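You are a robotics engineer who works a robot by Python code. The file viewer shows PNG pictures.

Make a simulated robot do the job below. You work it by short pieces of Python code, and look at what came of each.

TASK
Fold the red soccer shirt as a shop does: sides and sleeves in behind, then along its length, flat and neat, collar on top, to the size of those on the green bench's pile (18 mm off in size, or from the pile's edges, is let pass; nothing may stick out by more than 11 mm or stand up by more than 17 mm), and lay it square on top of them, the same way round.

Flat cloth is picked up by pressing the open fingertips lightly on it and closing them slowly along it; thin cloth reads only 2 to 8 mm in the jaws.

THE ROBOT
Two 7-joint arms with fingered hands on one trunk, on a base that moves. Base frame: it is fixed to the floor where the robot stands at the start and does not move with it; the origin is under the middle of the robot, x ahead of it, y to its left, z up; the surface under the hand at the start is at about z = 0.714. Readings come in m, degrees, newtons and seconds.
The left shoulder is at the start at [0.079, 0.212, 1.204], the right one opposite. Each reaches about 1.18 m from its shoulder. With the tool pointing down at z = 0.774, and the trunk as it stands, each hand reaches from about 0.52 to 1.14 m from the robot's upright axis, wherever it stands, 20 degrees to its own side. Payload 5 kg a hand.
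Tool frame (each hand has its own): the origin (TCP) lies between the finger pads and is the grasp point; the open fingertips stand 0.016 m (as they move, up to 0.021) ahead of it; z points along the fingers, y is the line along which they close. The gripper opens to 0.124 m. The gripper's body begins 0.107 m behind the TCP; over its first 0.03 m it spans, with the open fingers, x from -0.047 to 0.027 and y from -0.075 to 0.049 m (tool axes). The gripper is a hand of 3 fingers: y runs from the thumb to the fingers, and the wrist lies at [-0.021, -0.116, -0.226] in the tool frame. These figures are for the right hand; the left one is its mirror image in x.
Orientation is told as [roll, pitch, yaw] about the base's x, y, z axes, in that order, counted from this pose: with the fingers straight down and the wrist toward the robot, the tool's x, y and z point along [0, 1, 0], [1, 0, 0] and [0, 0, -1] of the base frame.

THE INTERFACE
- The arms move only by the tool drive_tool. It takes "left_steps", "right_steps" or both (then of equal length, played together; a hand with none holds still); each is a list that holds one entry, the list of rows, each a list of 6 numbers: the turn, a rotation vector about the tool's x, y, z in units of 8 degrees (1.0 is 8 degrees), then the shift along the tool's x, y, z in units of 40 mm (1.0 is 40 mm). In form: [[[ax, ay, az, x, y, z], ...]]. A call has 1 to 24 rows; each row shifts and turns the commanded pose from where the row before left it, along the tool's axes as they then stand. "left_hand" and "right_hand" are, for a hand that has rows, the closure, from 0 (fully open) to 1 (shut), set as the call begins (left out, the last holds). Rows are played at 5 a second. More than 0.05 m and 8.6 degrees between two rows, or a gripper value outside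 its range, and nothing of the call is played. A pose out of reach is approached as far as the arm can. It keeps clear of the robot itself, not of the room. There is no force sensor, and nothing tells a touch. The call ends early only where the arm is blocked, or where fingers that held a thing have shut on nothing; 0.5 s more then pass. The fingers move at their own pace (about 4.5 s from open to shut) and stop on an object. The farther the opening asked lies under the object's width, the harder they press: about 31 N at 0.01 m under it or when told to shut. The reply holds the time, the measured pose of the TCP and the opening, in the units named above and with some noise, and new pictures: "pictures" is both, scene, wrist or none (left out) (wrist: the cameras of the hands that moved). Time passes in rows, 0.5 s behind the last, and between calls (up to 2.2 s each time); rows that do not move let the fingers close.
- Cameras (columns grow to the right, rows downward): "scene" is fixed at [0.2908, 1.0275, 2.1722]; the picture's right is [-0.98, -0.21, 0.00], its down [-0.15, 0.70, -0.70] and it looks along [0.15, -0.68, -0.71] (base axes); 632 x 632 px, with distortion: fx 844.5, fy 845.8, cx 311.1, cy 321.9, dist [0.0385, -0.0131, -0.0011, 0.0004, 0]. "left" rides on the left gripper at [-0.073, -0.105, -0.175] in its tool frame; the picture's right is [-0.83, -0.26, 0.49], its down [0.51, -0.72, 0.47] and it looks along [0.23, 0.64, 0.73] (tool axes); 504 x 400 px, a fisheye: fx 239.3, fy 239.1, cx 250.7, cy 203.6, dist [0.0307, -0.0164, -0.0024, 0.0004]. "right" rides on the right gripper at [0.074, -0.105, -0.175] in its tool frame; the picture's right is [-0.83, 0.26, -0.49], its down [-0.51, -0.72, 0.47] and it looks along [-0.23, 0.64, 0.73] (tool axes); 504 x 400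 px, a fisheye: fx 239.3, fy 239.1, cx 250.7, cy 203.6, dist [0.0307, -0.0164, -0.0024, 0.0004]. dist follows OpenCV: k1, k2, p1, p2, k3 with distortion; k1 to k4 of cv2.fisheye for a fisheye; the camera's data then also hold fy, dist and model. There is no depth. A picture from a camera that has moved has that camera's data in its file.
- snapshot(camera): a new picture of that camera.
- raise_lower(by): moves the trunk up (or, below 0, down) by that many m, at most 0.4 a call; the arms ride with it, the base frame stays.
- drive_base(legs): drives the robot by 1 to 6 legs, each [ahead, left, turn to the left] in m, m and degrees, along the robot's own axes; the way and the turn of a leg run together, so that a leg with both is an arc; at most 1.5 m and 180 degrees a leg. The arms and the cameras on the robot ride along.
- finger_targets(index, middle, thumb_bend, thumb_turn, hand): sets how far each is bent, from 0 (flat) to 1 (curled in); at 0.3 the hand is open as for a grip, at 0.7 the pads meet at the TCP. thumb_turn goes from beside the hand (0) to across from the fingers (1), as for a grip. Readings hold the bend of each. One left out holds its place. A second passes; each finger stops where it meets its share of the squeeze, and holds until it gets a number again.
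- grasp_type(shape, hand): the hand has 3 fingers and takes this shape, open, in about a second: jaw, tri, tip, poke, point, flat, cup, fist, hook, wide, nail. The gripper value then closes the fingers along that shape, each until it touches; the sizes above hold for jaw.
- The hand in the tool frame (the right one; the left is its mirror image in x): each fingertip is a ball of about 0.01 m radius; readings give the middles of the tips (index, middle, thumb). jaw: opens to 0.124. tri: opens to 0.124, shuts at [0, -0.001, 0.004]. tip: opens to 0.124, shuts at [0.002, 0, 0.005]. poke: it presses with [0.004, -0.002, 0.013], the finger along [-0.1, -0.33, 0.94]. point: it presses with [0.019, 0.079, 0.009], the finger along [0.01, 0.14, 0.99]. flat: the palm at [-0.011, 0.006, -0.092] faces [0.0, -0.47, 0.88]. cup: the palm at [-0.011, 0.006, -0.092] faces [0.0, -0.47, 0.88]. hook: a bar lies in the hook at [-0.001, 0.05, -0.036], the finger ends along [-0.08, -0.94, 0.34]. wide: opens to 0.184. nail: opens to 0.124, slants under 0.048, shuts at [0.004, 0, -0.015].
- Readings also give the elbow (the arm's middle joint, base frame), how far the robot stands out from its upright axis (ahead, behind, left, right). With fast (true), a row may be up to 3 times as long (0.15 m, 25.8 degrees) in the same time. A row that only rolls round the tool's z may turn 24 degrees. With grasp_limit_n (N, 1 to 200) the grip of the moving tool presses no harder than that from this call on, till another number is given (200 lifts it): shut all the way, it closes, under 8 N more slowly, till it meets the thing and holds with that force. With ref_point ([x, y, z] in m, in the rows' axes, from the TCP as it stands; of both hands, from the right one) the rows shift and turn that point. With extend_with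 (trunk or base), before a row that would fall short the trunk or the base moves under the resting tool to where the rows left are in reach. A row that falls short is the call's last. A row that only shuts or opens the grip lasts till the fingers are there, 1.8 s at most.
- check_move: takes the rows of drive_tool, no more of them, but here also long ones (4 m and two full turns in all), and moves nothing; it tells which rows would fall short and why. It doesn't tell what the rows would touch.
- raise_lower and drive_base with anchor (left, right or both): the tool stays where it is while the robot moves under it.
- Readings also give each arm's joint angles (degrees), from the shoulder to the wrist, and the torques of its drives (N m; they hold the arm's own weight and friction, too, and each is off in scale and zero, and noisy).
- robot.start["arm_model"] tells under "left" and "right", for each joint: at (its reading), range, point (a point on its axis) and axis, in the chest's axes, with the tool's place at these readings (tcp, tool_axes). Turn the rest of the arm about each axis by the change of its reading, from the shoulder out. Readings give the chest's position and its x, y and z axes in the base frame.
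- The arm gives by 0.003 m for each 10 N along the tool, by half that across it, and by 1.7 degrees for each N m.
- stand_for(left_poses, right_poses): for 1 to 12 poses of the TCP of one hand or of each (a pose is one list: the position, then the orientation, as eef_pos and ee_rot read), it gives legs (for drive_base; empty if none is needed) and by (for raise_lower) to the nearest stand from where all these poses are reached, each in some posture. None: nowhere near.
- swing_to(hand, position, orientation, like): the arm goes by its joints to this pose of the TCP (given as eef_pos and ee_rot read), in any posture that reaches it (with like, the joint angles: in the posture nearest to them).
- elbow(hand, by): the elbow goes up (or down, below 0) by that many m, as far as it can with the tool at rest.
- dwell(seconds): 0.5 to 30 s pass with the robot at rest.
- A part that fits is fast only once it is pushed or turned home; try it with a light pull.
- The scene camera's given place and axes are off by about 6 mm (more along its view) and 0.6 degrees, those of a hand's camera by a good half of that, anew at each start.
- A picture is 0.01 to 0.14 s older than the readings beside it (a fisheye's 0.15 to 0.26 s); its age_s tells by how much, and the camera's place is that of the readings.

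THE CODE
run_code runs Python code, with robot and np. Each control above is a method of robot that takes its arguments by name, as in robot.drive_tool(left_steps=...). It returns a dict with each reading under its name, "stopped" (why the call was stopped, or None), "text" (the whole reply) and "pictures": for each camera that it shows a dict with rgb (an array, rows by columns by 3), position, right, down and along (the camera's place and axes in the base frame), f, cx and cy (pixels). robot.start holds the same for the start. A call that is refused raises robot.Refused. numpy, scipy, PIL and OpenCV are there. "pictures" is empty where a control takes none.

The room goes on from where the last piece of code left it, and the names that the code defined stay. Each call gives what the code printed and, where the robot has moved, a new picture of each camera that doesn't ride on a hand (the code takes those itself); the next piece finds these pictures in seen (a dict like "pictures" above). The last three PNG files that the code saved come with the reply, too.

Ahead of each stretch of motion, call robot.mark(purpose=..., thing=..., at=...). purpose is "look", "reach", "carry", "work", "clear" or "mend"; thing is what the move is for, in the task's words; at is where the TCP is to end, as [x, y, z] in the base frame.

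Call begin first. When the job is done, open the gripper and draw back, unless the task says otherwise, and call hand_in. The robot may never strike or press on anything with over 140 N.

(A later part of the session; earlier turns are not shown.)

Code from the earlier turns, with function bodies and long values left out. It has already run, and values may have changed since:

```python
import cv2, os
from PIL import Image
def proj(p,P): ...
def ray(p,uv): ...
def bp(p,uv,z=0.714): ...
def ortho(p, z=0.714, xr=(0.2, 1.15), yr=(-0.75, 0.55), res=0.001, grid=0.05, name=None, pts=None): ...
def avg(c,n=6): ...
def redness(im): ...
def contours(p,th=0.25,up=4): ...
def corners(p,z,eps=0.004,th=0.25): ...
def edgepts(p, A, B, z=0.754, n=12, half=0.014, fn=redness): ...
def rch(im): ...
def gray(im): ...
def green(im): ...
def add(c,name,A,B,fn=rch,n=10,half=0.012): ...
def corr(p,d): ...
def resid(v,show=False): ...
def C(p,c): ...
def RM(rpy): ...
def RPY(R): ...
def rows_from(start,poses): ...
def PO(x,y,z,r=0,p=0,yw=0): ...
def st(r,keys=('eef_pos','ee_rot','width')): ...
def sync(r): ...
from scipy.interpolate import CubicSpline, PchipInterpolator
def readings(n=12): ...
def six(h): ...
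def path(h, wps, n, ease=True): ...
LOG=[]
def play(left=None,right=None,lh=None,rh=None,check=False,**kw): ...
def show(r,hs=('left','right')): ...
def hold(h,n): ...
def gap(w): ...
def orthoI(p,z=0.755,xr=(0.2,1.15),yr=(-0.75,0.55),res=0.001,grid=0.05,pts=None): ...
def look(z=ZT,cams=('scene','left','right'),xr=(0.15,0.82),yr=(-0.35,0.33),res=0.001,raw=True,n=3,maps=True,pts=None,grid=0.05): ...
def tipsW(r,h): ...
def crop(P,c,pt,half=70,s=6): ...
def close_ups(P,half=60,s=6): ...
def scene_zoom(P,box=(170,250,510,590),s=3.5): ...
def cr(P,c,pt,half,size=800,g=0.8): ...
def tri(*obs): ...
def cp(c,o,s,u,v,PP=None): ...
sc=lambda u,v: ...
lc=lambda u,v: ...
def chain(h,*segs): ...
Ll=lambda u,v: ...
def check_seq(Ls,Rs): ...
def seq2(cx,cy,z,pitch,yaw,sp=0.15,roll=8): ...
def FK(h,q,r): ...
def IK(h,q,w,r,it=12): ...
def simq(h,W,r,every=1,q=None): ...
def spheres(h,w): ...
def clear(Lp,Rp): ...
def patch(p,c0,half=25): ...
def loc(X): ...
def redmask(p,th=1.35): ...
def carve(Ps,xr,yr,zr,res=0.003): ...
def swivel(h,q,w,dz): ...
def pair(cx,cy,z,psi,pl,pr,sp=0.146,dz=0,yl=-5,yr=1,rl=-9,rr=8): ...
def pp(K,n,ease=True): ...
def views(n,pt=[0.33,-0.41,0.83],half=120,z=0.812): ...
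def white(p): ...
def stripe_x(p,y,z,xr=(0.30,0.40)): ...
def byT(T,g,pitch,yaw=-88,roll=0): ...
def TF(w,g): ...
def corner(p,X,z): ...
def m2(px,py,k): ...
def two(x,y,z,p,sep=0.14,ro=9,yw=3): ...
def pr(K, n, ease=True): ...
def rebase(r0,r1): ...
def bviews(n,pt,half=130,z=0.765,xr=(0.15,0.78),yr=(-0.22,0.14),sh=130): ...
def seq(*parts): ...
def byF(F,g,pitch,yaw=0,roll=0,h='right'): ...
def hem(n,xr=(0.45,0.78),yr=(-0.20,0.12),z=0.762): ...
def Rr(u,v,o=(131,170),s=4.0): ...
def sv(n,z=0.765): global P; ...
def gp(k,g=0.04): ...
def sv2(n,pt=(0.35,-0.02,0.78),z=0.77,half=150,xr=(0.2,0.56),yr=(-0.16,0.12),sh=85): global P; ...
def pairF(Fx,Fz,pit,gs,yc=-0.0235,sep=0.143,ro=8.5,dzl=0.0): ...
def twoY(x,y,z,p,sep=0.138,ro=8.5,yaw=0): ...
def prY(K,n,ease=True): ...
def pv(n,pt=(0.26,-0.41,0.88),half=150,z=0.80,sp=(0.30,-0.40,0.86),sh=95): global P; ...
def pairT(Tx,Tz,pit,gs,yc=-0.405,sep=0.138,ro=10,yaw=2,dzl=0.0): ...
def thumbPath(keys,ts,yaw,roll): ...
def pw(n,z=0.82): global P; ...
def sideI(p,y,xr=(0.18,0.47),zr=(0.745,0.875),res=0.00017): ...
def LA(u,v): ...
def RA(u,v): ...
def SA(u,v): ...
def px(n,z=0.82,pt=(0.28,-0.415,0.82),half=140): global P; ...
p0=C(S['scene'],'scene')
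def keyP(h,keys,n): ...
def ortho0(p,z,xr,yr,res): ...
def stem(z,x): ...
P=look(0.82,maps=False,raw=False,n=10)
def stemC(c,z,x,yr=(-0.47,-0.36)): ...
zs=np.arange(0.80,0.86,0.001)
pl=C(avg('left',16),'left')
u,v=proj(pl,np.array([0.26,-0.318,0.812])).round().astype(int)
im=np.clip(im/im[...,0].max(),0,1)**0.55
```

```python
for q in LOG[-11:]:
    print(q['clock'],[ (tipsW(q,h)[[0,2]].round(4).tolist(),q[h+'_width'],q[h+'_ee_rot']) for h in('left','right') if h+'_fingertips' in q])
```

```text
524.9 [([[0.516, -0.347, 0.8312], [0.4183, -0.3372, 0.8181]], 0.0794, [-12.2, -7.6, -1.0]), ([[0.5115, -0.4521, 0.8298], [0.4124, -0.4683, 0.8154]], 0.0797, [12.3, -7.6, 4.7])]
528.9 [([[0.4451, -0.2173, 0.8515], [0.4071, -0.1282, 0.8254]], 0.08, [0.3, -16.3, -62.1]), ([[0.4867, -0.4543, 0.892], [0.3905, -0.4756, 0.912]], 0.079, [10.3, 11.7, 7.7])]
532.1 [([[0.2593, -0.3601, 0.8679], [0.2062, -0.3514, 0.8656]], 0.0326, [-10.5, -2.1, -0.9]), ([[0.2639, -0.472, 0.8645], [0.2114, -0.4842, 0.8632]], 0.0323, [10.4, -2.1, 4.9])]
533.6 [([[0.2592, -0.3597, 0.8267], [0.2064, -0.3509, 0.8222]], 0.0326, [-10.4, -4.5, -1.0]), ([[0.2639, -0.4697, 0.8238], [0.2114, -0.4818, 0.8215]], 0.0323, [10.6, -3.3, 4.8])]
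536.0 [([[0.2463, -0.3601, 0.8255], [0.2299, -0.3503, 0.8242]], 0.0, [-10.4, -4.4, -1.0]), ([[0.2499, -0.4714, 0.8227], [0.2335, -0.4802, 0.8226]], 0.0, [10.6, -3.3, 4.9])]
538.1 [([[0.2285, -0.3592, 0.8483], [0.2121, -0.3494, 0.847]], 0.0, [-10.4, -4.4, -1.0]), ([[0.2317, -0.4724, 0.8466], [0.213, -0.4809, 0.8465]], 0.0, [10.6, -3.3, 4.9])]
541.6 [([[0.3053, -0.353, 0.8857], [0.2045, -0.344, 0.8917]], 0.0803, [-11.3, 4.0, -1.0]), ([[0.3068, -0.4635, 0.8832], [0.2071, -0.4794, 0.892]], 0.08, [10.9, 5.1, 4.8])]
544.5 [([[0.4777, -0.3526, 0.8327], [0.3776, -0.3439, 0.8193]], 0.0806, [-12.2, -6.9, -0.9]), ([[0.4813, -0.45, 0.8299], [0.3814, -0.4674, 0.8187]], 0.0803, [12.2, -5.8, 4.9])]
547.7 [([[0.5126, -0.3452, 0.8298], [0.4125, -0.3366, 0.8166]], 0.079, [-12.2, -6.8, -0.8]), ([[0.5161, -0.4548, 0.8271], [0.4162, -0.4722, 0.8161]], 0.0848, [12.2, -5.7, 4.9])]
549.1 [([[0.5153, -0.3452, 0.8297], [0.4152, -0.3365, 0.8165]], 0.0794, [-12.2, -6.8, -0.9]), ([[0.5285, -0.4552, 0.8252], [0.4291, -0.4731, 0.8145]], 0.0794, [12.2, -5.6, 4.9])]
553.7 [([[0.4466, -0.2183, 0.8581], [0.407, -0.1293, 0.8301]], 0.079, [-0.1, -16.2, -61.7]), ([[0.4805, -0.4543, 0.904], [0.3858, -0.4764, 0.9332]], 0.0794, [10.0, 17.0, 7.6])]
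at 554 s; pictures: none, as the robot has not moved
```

View /workdir/runs/start0/p9a.png

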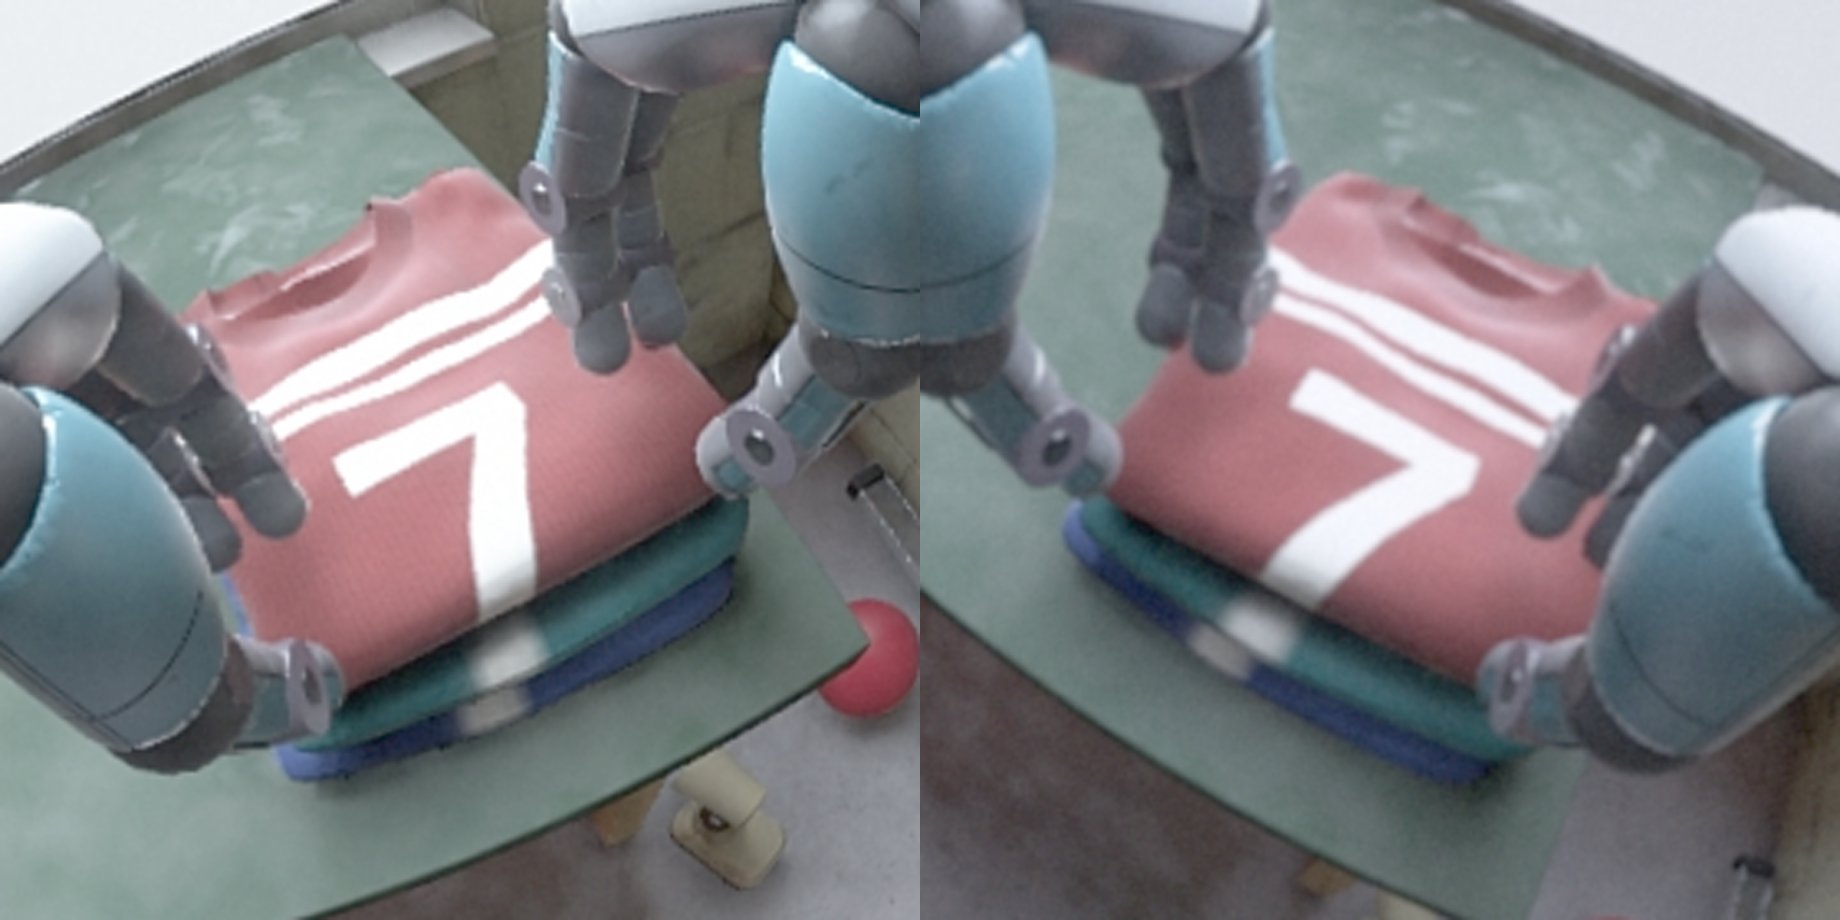

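```python
G=0.08
aL=byT((0.398,-0.338,0.842),G,-7,-1,-12); aR=byT((0.397,-0.474,0.846),G,-6,5,12)
L1=keyP('left',[[5,0.438,-0.225,0.872,-4,-13,-42],[10,0.447,-0.315,0.872,-10,-9,-10],[13,*aL]],13)
R1=keyP('right',[[13,*aR]],13)
kL=[(0,0.398,-0.338,0.842,-7,-12),(4,0.398,-0.338,0.8145,-7,-12),(5,0.400,-0.338,0.814,-7,-12),(12,0.420,-0.3365,0.8125,-7,-12)]
kR=[(0,0.397,-0.474,0.846,-6,12),(4,0.397,-0.474,0.816,-6,12),(5,0.399,-0.474,0.8155,-6,12),(12,0.428,-0.475,0.8128,-6,12)]
ts=np.arange(1,13); L2=thumbPath(kL,ts,-1,0); R2=thumbPath(kR,ts,5,0)
La,Ra=np.vstack([L1,L2[:4]]),np.vstack([R1,R2[:4]])
play(La,Ra,check=True); print(np.array(clear(La,Ra)))
print([ (round(TF(w,G)[0][2],3),round(TF(w,G)[1][2],3)) for w in La[::2]])
robot.mark(purpose='reach',thing='shoulders of the red shirt',at=[float(v) for v in La[-1,:3]])
r=play(La,Ra)
robot.mark(purpose='work',thing='collar of the red shirt, drawn forward to give the pile\'s length',at=[float(v) for v in L2[-1,:3]])
r=play(L2[4:],R2[4:]); show(r)
px(23,pt=(0.40,-0.405,0.82))
```

```text
left_steps max step 0.021 7.3
right_steps max step 0.012 1.8
['every row is in reach']
[0.204 0.195 0.184 0.174 0.164 0.151 0.137 0.123 0.096 0.07  0.052 0.038 0.03  0.03  0.03  0.03  0.03 ]
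[(np.float64(0.836), np.float64(0.861)), (np.float64(0.85), np.float64(0.874)), (np.float64(0.857), np.float64(0.878)), (np.float64(0.858), np.float64(0.877)), (np.float64(0.86), np.float64(0.875)), (np.float64(0.858), np.float64(0.871)), (np.float64(0.842), np.float64(0.853)), (np.float64(0.823), np.float64(0.833)), (np.float64(0.814), np.float64(0.825))]
t 559.5 None
left cmd [ 0.4697 -0.3365  0.8225] [-12.  -7.  -1.] | is [0.469, -0.3377, 0.8267] [-12.1, -6.9, -1.0] w 0.0781
   tips [[-0.008, 0.0505, 0.0044], [0.0161, 0.0491, 0.005], [0.0002, -0.0512, 0.0031]] bend [0.44, 0.44, 0.45, 0.99]
   q [79.5, -1.1, -88.8, 79.8, 16.1, -71.6, 93.1] tau [29.52, -7.39, 17.42, 5.4, -1.32, 0.4, 0.16] elb [0.237, 0.1641, 1.072]
right cmd [ 0.4777 -0.4715  0.822 ] [12. -6.  5.] | is [0.4764, -0.4717, 0.8235] [12.1, -5.6, 5.0] w 0.0781
   tips [[0.0092, 0.0502, 0.0047], [-0.0164, 0.0503, 0.0049], [-0.0003, -0.0498, 0.0033]] bend [0.44, 0.44, 0.46, 0.99]
   q [65.9, 72.7, -70.5, 92.7, 74.0, -24.1, 20.2] tau [24.9, 24.07, 17.55, 3.07, -0.25, 1.78, 0.02] elb [-0.0472, -0.659, 1.199]
left origin 217 145 scale 3.2857142857142856
right origin -1 153 scale 3.2857142857142856
scene origin 363 226 scale 7.0
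left [[0.5193, -0.3473, 0.8302], [0.519, -0.3239, 0.8244], [0.4185, -0.3373, 0.8175]] [ 0.3405 -0.3675  0.9983]
right [[0.5256, -0.4574, 0.8257], [0.5284, -0.4822, 0.8202], [0.4273, -0.4756, 0.8154]] [ 0.353  -0.4493  0.9976]
at 560 s; pictures: scene, p23a.png, p23b.png, p23c.png
```

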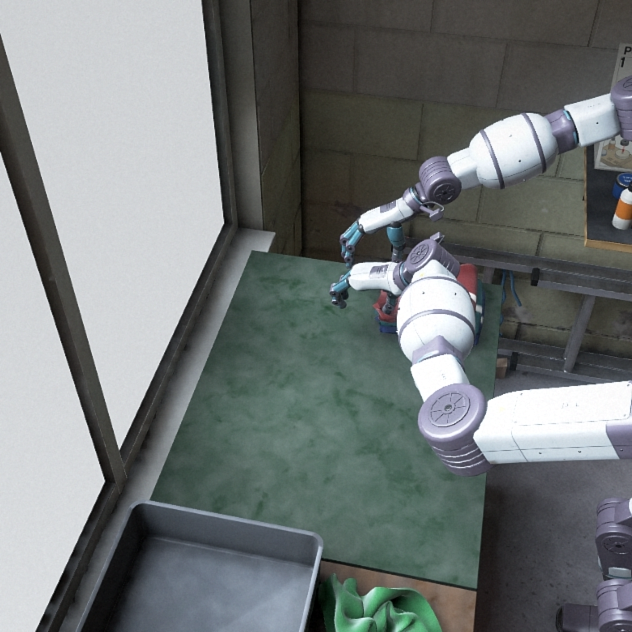

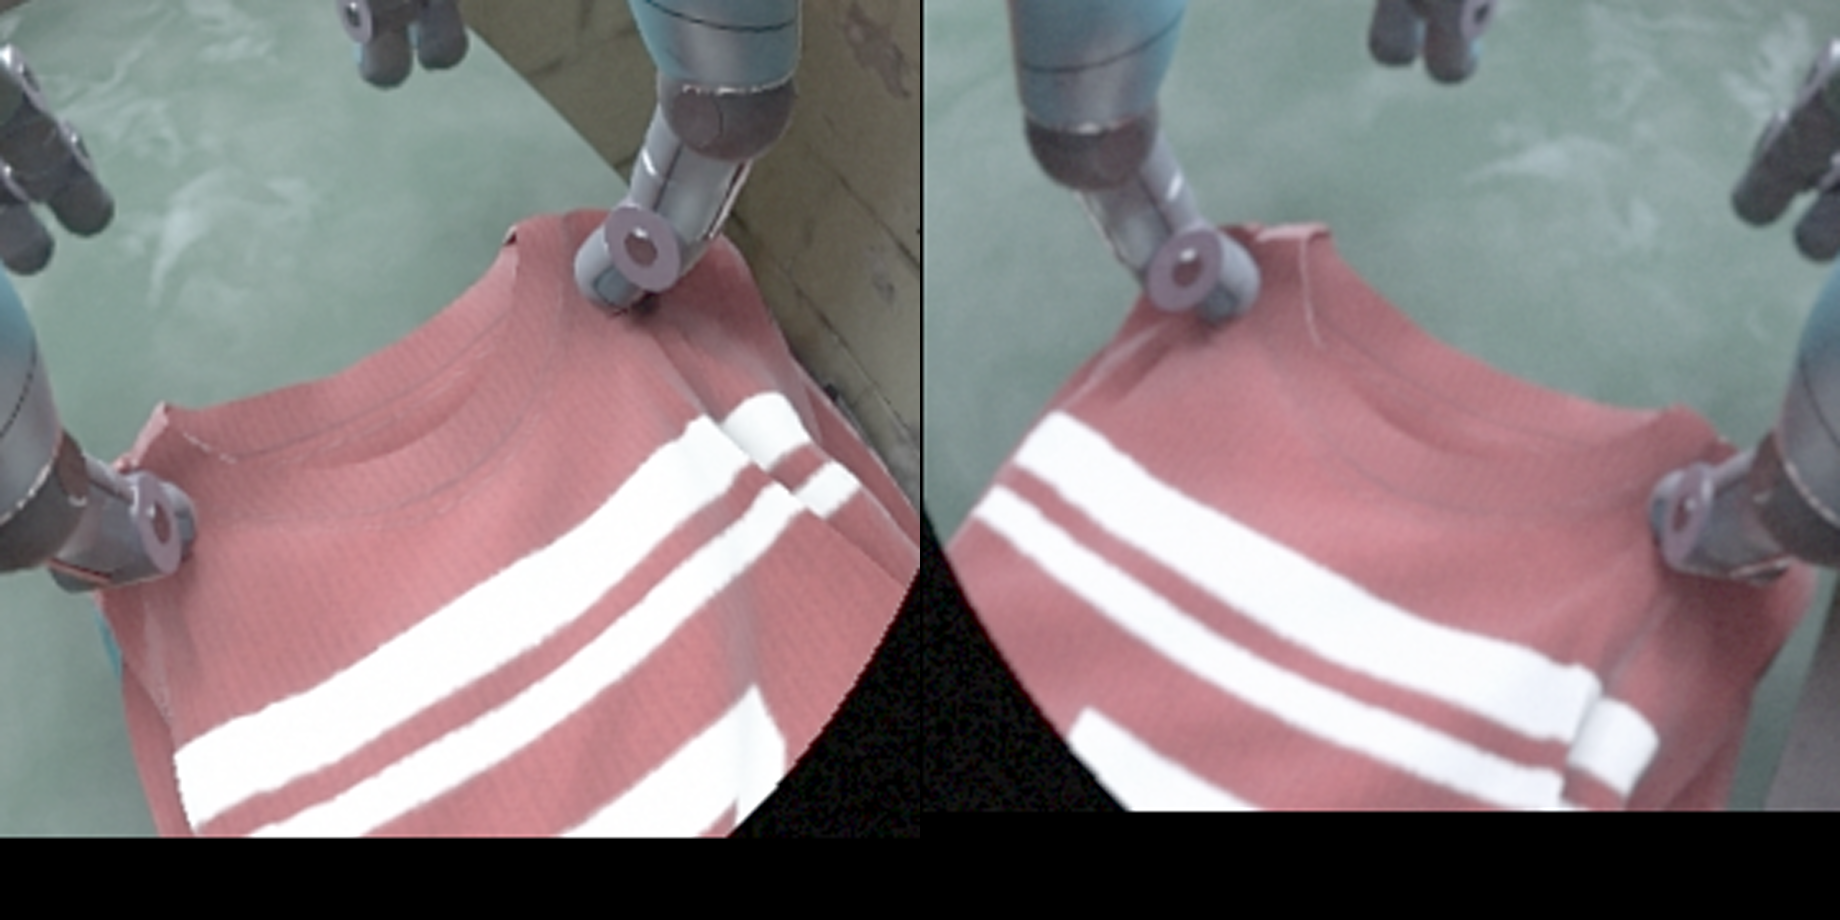

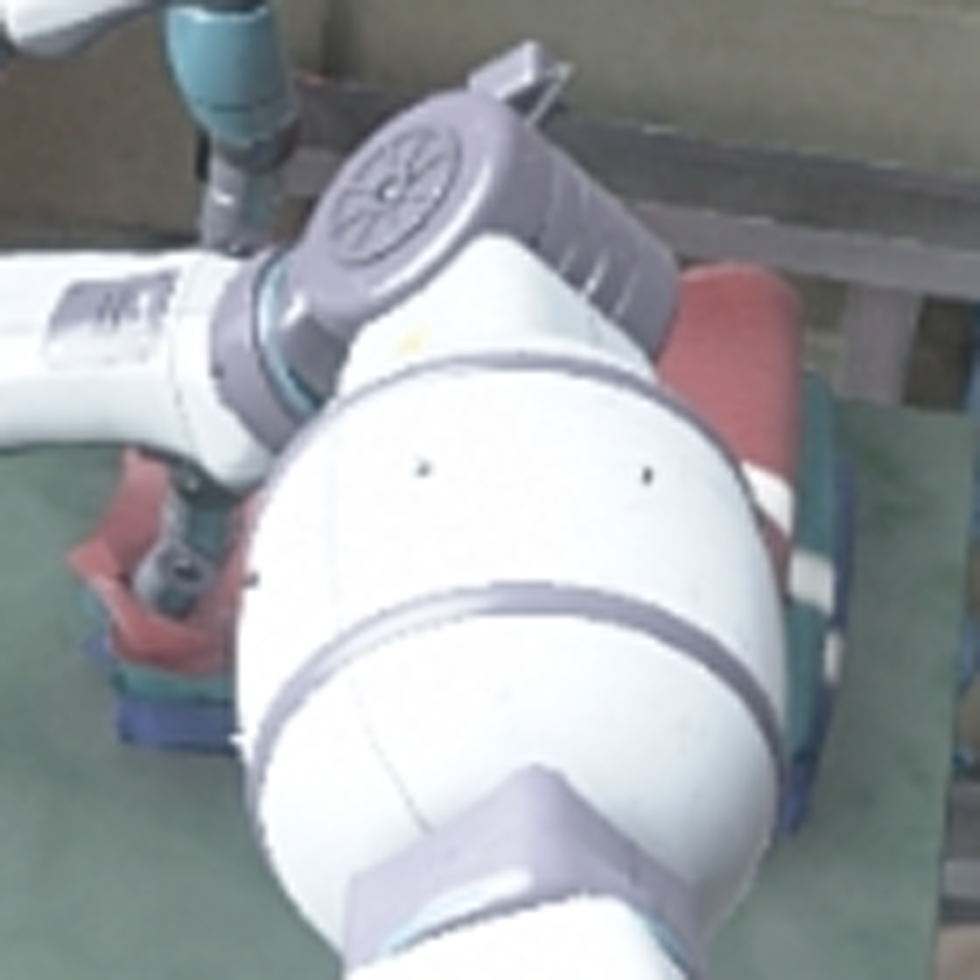

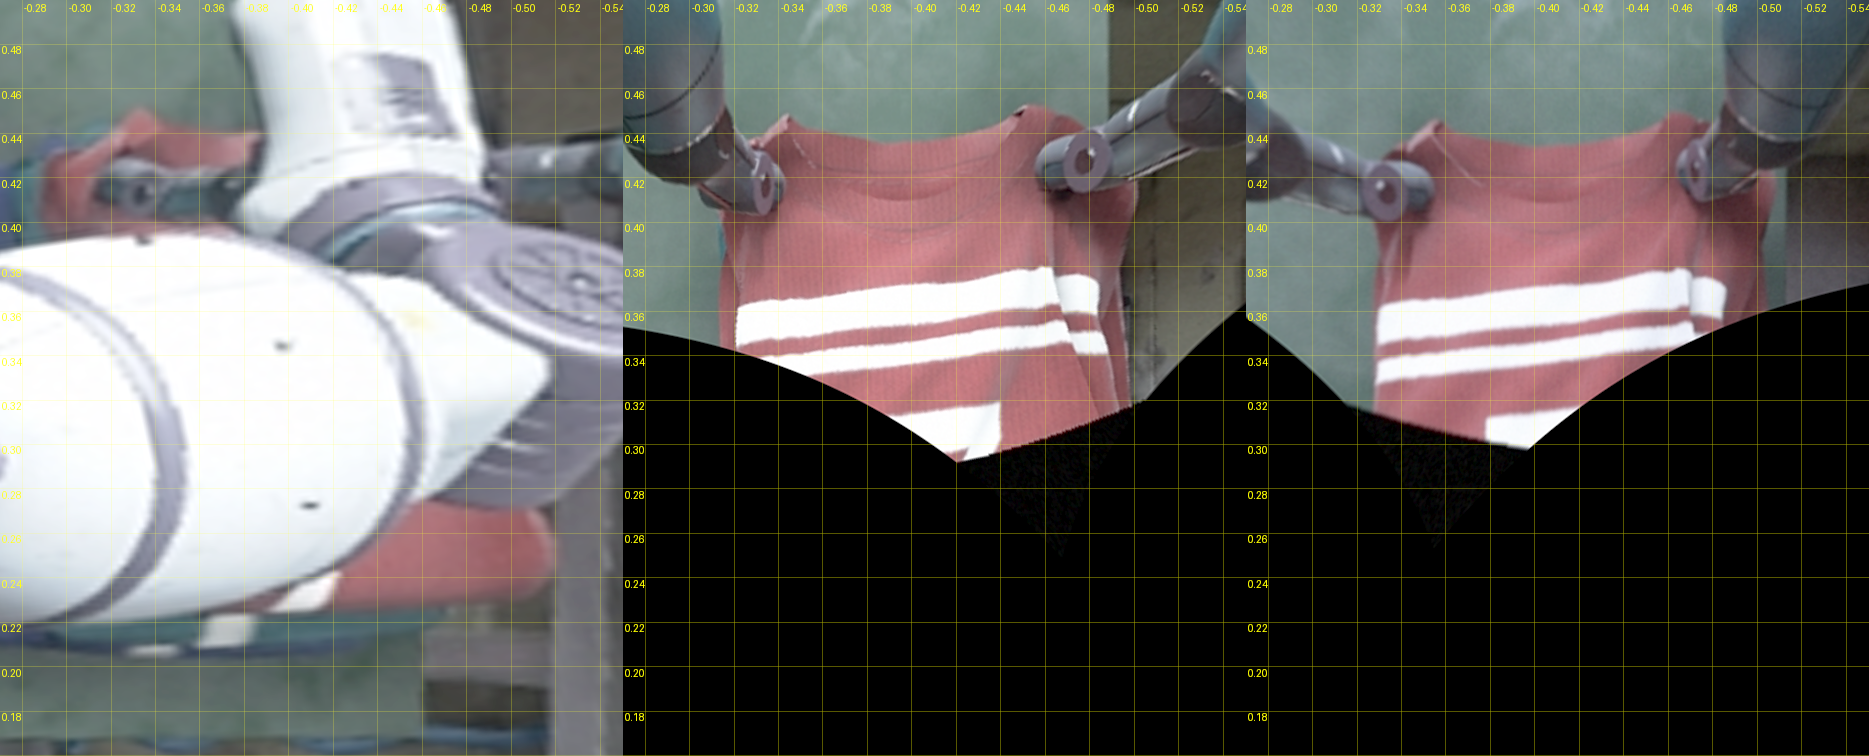

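```python
robot.mark(purpose='reach',thing='fold end of the red shirt',at=[0.385,-0.338,0.895])
l0,r0=six('left'),six('right')
L=keyP('left',[[3,l0[0]-0.002,l0[1],l0[2]+0.024,-12,-7,-1],[6,0.44,-0.337,0.878,-12,-3,-1],[10,0.375,-0.338,0.895,-11.5,4,-1]],10)
R=keyP('right',[[3,r0[0]-0.002,r0[1],r0[2]+0.024,12,-6,5],[6,0.447,-0.473,0.878,12,-2,5],[10,0.38,-0.476,0.895,11.5,5,5]],10)
r=play(L,R); show(r)
px(24,pt=(0.34,-0.405,0.82))
```

```text
t 562.1 None
left cmd [ 0.375 -0.338  0.895] [-11.5   4.   -1. ] | is [0.3752, -0.3391, 0.8979] [-11.9, 4.0, -0.9] w 0.081
   tips [[-0.008, 0.0505, 0.0044], [0.0161, 0.0491, 0.005], [0.0002, -0.0512, 0.0044]] bend [0.44, 0.44, 0.43, 0.99]
   q [81.3, -0.3, -84.1, 92.8, 28.6, -85.8, 93.0] tau [29.23, -8.75, 19.85, 6.95, -0.91, 0.48, 0.21] elb [0.2459, 0.1711, 1.088]
right cmd [ 0.38  -0.476  0.895] [11.5  5.   5. ] | is [0.3799, -0.4754, 0.8954] [11.7, 5.1, 4.6] w 0.0822
   tips [[0.0092, 0.0502, 0.0047], [-0.0164, 0.0503, 0.0049], [-0.0009, -0.0497, 0.0033]] bend [0.44, 0.44, 0.43, 1.0]
   q [67.7, 83.6, -68.5, 106.7, 78.1, -38.4, 24.2] tau [20.02, 23.78, 17.88, 2.54, 0.06, 1.32, 0.02] elb [-0.1079, -0.684, 1.2641]
left origin 194 135 scale 3.2857142857142856
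right origin 24 138 scale 3.2857142857142856
scene origin 363 226 scale 7.0
left [[0.4252, -0.3486, 0.8917], [0.4238, -0.3251, 0.8863], [0.3238, -0.339, 0.8971]] [ 0.2818 -0.3704  1.0906]
right [[0.4287, -0.4615, 0.8882], [0.4303, -0.4865, 0.8828], [0.3303, -0.4796, 0.8964]] [ 0.2914 -0.4483  1.0889]
at 562 s; pictures: scene, p24a.png, p24b.png, p24c.png
```

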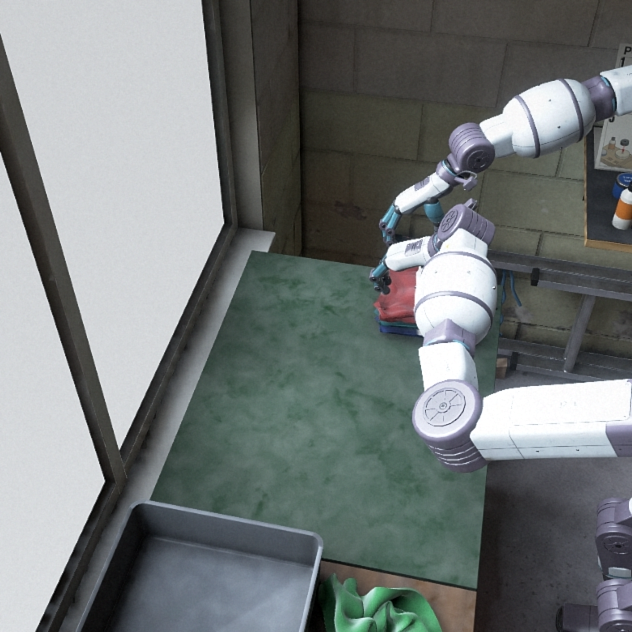

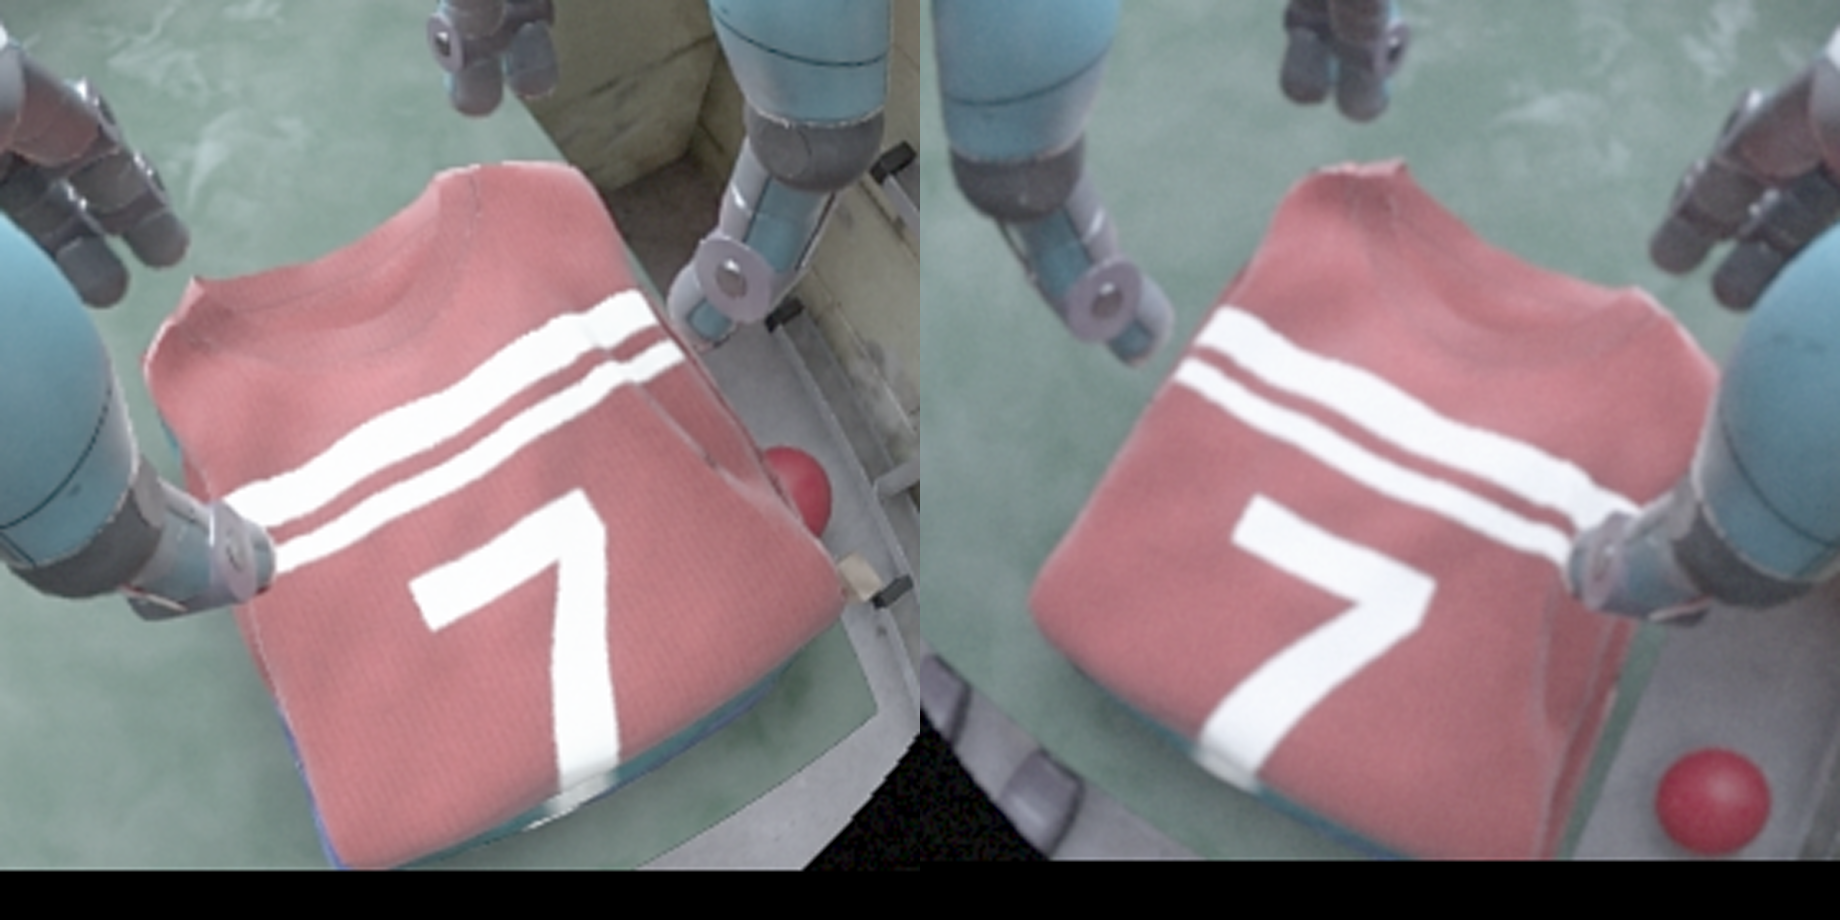

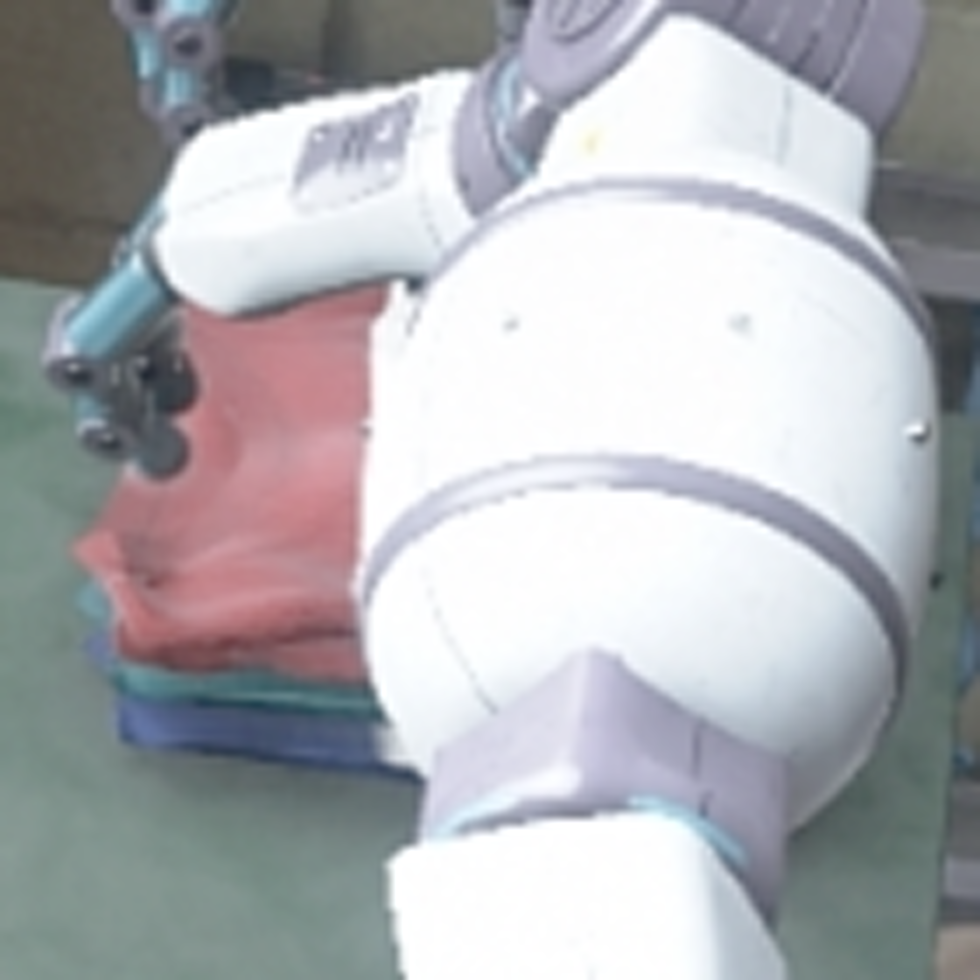

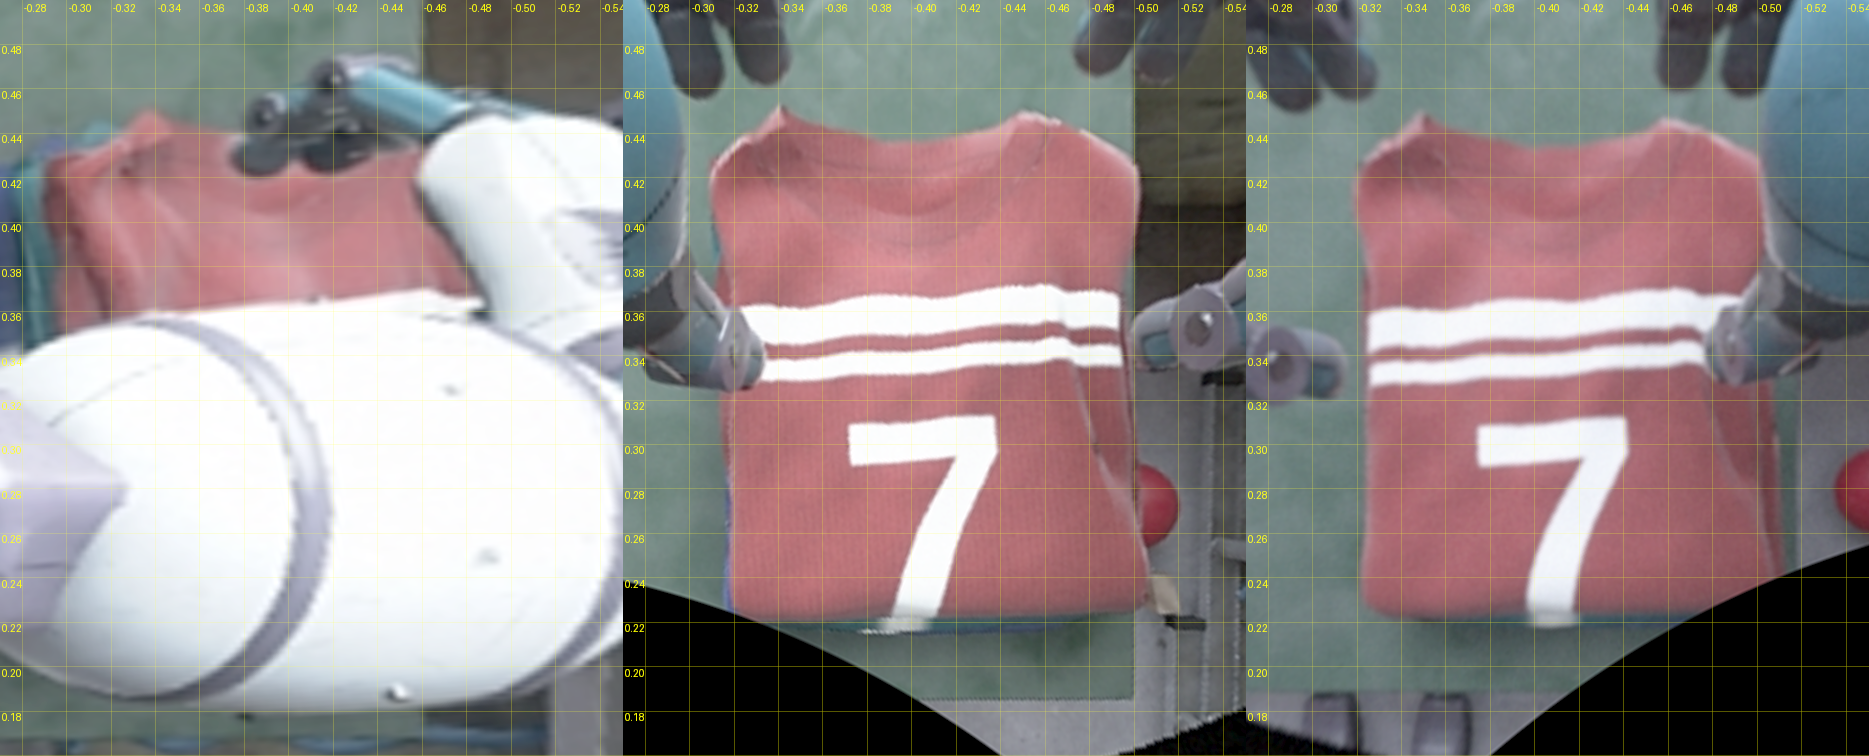

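```python
P=look(0.82,maps=False,raw=False,n=10)
def enh(a,g=0.9):
    return (255*np.clip(a/255.*1.25,0,1)**g).astype(np.uint8)
Image.fromarray(np.vstack([enh(orthoI(P[c],0.803,(0.37,0.48),(-0.53,-0.29),0.00014,0.01)) for c in('left','right')])).save('p25a.png')
for ro in (20,23,26):
    a=byT((0.422,-0.370,0.806),0.08,-7,-1,-ro); b=byT((0.422,-0.438,0.806),0.08,-6,2,ro)
    print(ro,clear([a],[b]),TF(a,0.08),TF(b,0.08))
```

```text
20 [np.float64(0.011)] (array([ 0.422, -0.37 ,  0.806]), array([ 0.5218, -0.3693,  0.8163])) (array([ 0.422, -0.438,  0.806]), array([ 0.5216, -0.4314,  0.8166]))
23 [np.float64(0.032)] (array([ 0.422, -0.37 ,  0.806]), array([ 0.5218, -0.3694,  0.8161])) (array([ 0.422, -0.438,  0.806]), array([ 0.5216, -0.4314,  0.8167]))
26 [np.float64(0.037)] (array([ 0.422, -0.37 ,  0.806]), array([ 0.5218, -0.3695,  0.816 ])) (array([ 0.422, -0.438,  0.806]), array([ 0.5215, -0.4314,  0.8169]))
at 562 s; pictures: p25a.png
```

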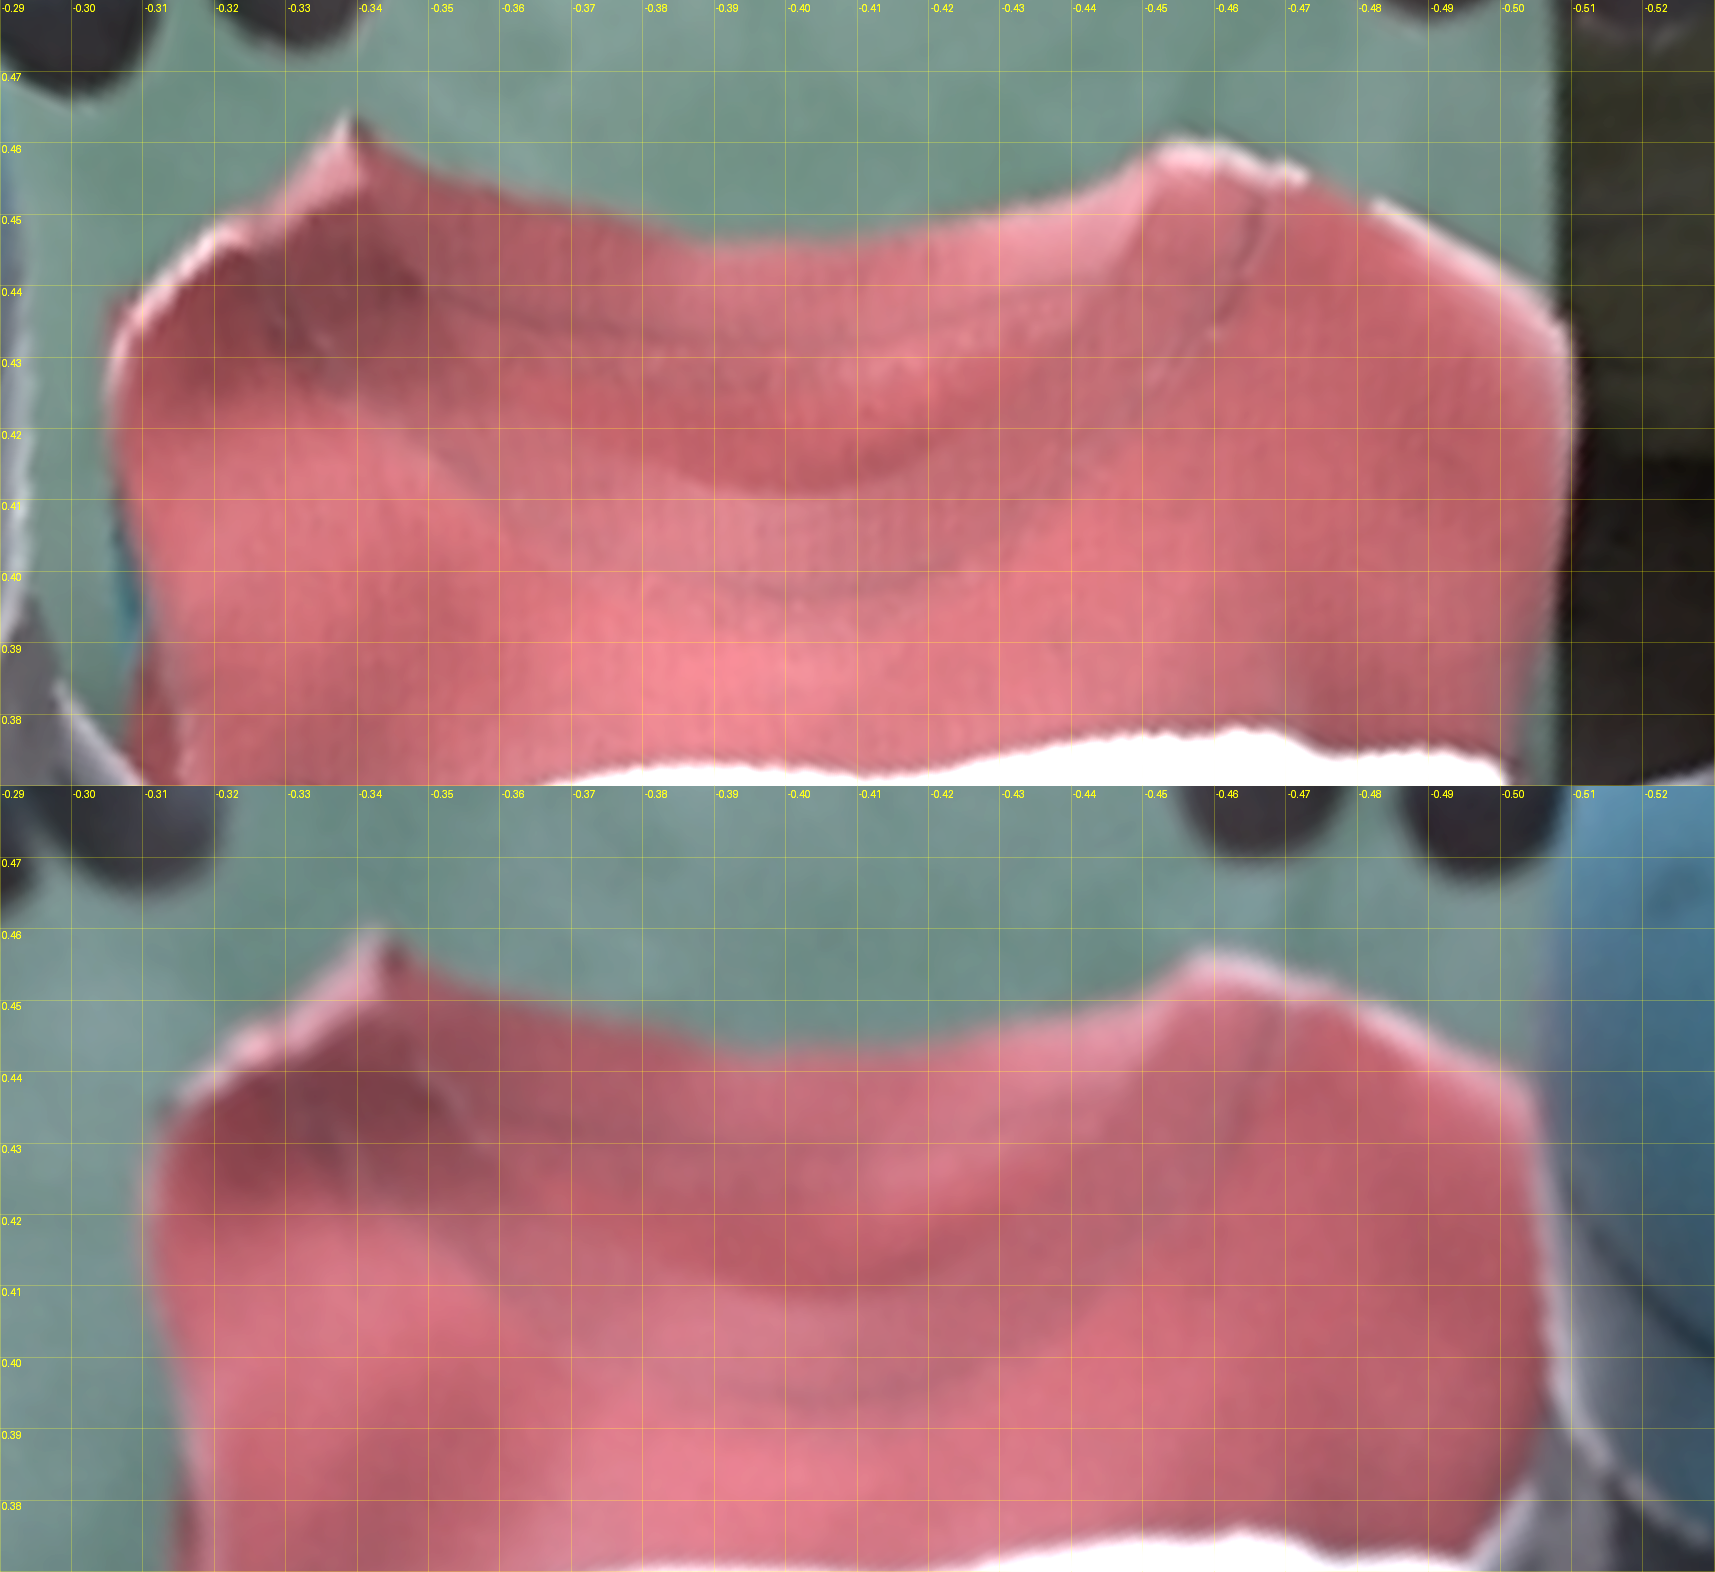

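```python
G=0.08
TL0=TF(six('left'),G)[0]; TR0=TF(six('right'),G)[0]; print(TL0,TR0)
kL=[(0,*TL0,4,-11.5),(6,0.410,-0.370,0.852,-5,-23),(9,0.4225,-0.375,0.825,-7,-25),(12,0.4235,-0.3755,0.8065,-7,-25),(13,0.425,-0.3755,0.806,-7,-25),(19,0.442,-0.372,0.802,-7,-25)]
kR=[(0,*TR0,5,11.5),(6,0.412,-0.440,0.852,-4,23),(9,0.4245,-0.433,0.825,-6,25),(12,0.4255,-0.4325,0.807,-6,25),(13,0.427,-0.4325,0.8065,-6,25),(19,0.444,-0.436,0.8025,-6,25)]
ts=np.arange(1,20); L=thumbPath(kL,ts,-1,0); R=thumbPath(kR,ts,5,0)
R[:,5]=np.interp(ts,[0,8],[5,2]); 
fR=PchipInterpolator(np.array(kR)[:,0],np.array(kR)[:,1:])(ts); R=np.array([byT(v[:3],G,v[3],y,v[4]) for v,y in zip(fR,R[:,5])])
play(L,R,check=True); print(np.array(clear(L,R)))
print(simq('left',L,r,6)); print(simq('right',R,r,6))
```

```text
[ 0.3243 -0.3379  0.8946] [ 0.3295 -0.4796  0.8955]
left_steps max step 0.022 3.3
right_steps max step 0.022 3.3
['every row is in reach']
[0.03  0.031 0.032 0.033 0.034 0.034 0.033 0.029 0.027 0.027 0.026 0.026 0.026 0.026 0.027 0.028 0.03  0.031 0.033]
left [  0.395  -0.345   0.891 -14.131   2.029  -1.   ] q [ 81.  -0. -84.  91.  26. -82.  93.] e 0.0 elb [0.24 0.17 1.08] wr [ 0.29 -0.27  1.11]
left [  0.466  -0.372   0.852 -23.936  -5.912  -1.   ] q [ 77.  -0. -85.  81.  15. -64.  97.] e 0.0 elb [0.23 0.17 1.06] wr [ 0.33 -0.26  1.04]
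left [  0.475  -0.375   0.816 -25.     -7.     -1.   ] q [ 75.  -1. -86.  77.  11. -59.  99.] e 0.0 elb [0.22 0.17 1.04] wr [ 0.34 -0.26  1.  ]
left [  0.492  -0.371   0.812 -25.     -7.     -1.   ] q [ 76.  -1. -86.  75.  12. -57.  98.] e 0.0 elb [0.22 0.16 1.05] wr [ 0.36 -0.25  0.99]
[ 75.6938  -0.988  -85.8781  74.7604  12.2249 -56.5546  97.716 ]
right [ 0.399 -0.467  0.89  14.131  3.029  4.625] q [ 67.  82. -68. 104.  80. -35.  23.] e 0.0 elb [-0.1  -0.68  1.25] wr [ 0.3  -0.55  1.11]
right [ 0.468 -0.436  0.851 23.936 -4.912  2.375] q [ 64.  74. -68.  94.  91. -23.  14.] e 0.0 elb [-0.06 -0.66  1.2 ] wr [ 0.34 -0.55  1.04]
right [ 0.477 -0.432  0.815 25.    -6.     2.   ] q [ 62.  71. -68.  91.  95. -19.   8.] e 0.0 elb [-0.04 -0.65  1.18] wr [ 0.35 -0.55  1.  ]
right [ 0.494 -0.436  0.811 25.    -6.     2.   ] q [ 62.  69. -67.  87.  97. -21.   5.] e 0.0 elb [-0.03 -0.65  1.17] wr [ 0.36 -0.56  0.99]
[ 62.0365  68.8228 -66.9231  87.4628  97.4399 -20.6558   5.0513]
at 562 s; pictures: scene
```

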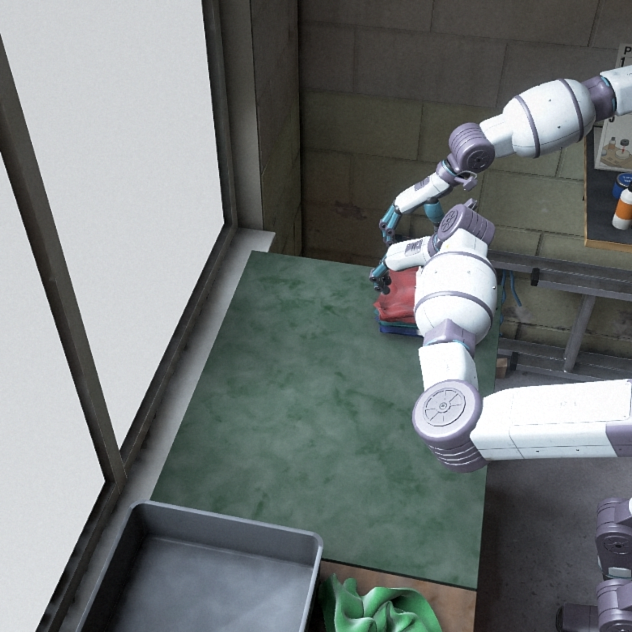

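```python
robot.mark(purpose='reach',thing='back of the red shirt\'s collar',at=[float(v) for v in L[11,:3]])
r=play(L[:12],R[:12]); show(r)
Lk,Rk=L[12:],R[12:]
px(26,z=0.803,pt=(0.42,-0.405,0.81),half=100)
```

```text
t 565.0 None
left cmd [ 0.4732 -0.3747  0.8163] [-25.  -7.  -1.] | is [0.4729, -0.3756, 0.8234] [-25.3, -6.4, -1.1] w 0.0774
   tips [[-0.008, 0.0505, 0.0044], [0.0161, 0.0491, 0.005], [-0.0005, -0.0507, 0.0023]] bend [0.44, 0.44, 0.46, 0.99]
   q [75.5, -0.8, -85.4, 77.7, 12.5, -59.1, 97.9] tau [25.5, -9.68, 11.71, 5.53, -0.55, 0.21, -0.09] elb [0.2209, 0.167, 1.0449]
right cmd [ 0.4754 -0.4324  0.8159] [25. -6.  2.] | is [0.4748, -0.4327, 0.8201] [25.1, -5.6, 1.9] w 0.0781
   tips [[0.0092, 0.0502, 0.0047], [-0.0164, 0.0503, 0.0049], [0.0004, -0.0511, 0.0033]] bend [0.44, 0.44, 0.46, 0.99]
   q [63.0, 71.3, -69.1, 90.9, 95.8, -19.7, 8.4] tau [22.28, 21.88, 15.09, 3.52, -0.09, 0.84, -0.06] elb [-0.0449, -0.6551, 1.1861]
left origin 204 194 scale 4.6
right origin 100 203 scale 4.6
scene origin 363 226 scale 7.0
left [[0.523, -0.3857, 0.8285], [0.5232, -0.3641, 0.8175], [0.4227, -0.3761, 0.8159]] [ 0.3468 -0.3617  0.9987]
right [[0.5244, -0.4207, 0.8246], [0.5264, -0.4438, 0.8137], [0.4242, -0.4326, 0.8123]] [ 0.3544 -0.4467  0.9974]
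at 565 s; pictures: scene, p26a.png, p26b.png, p26c.png
```

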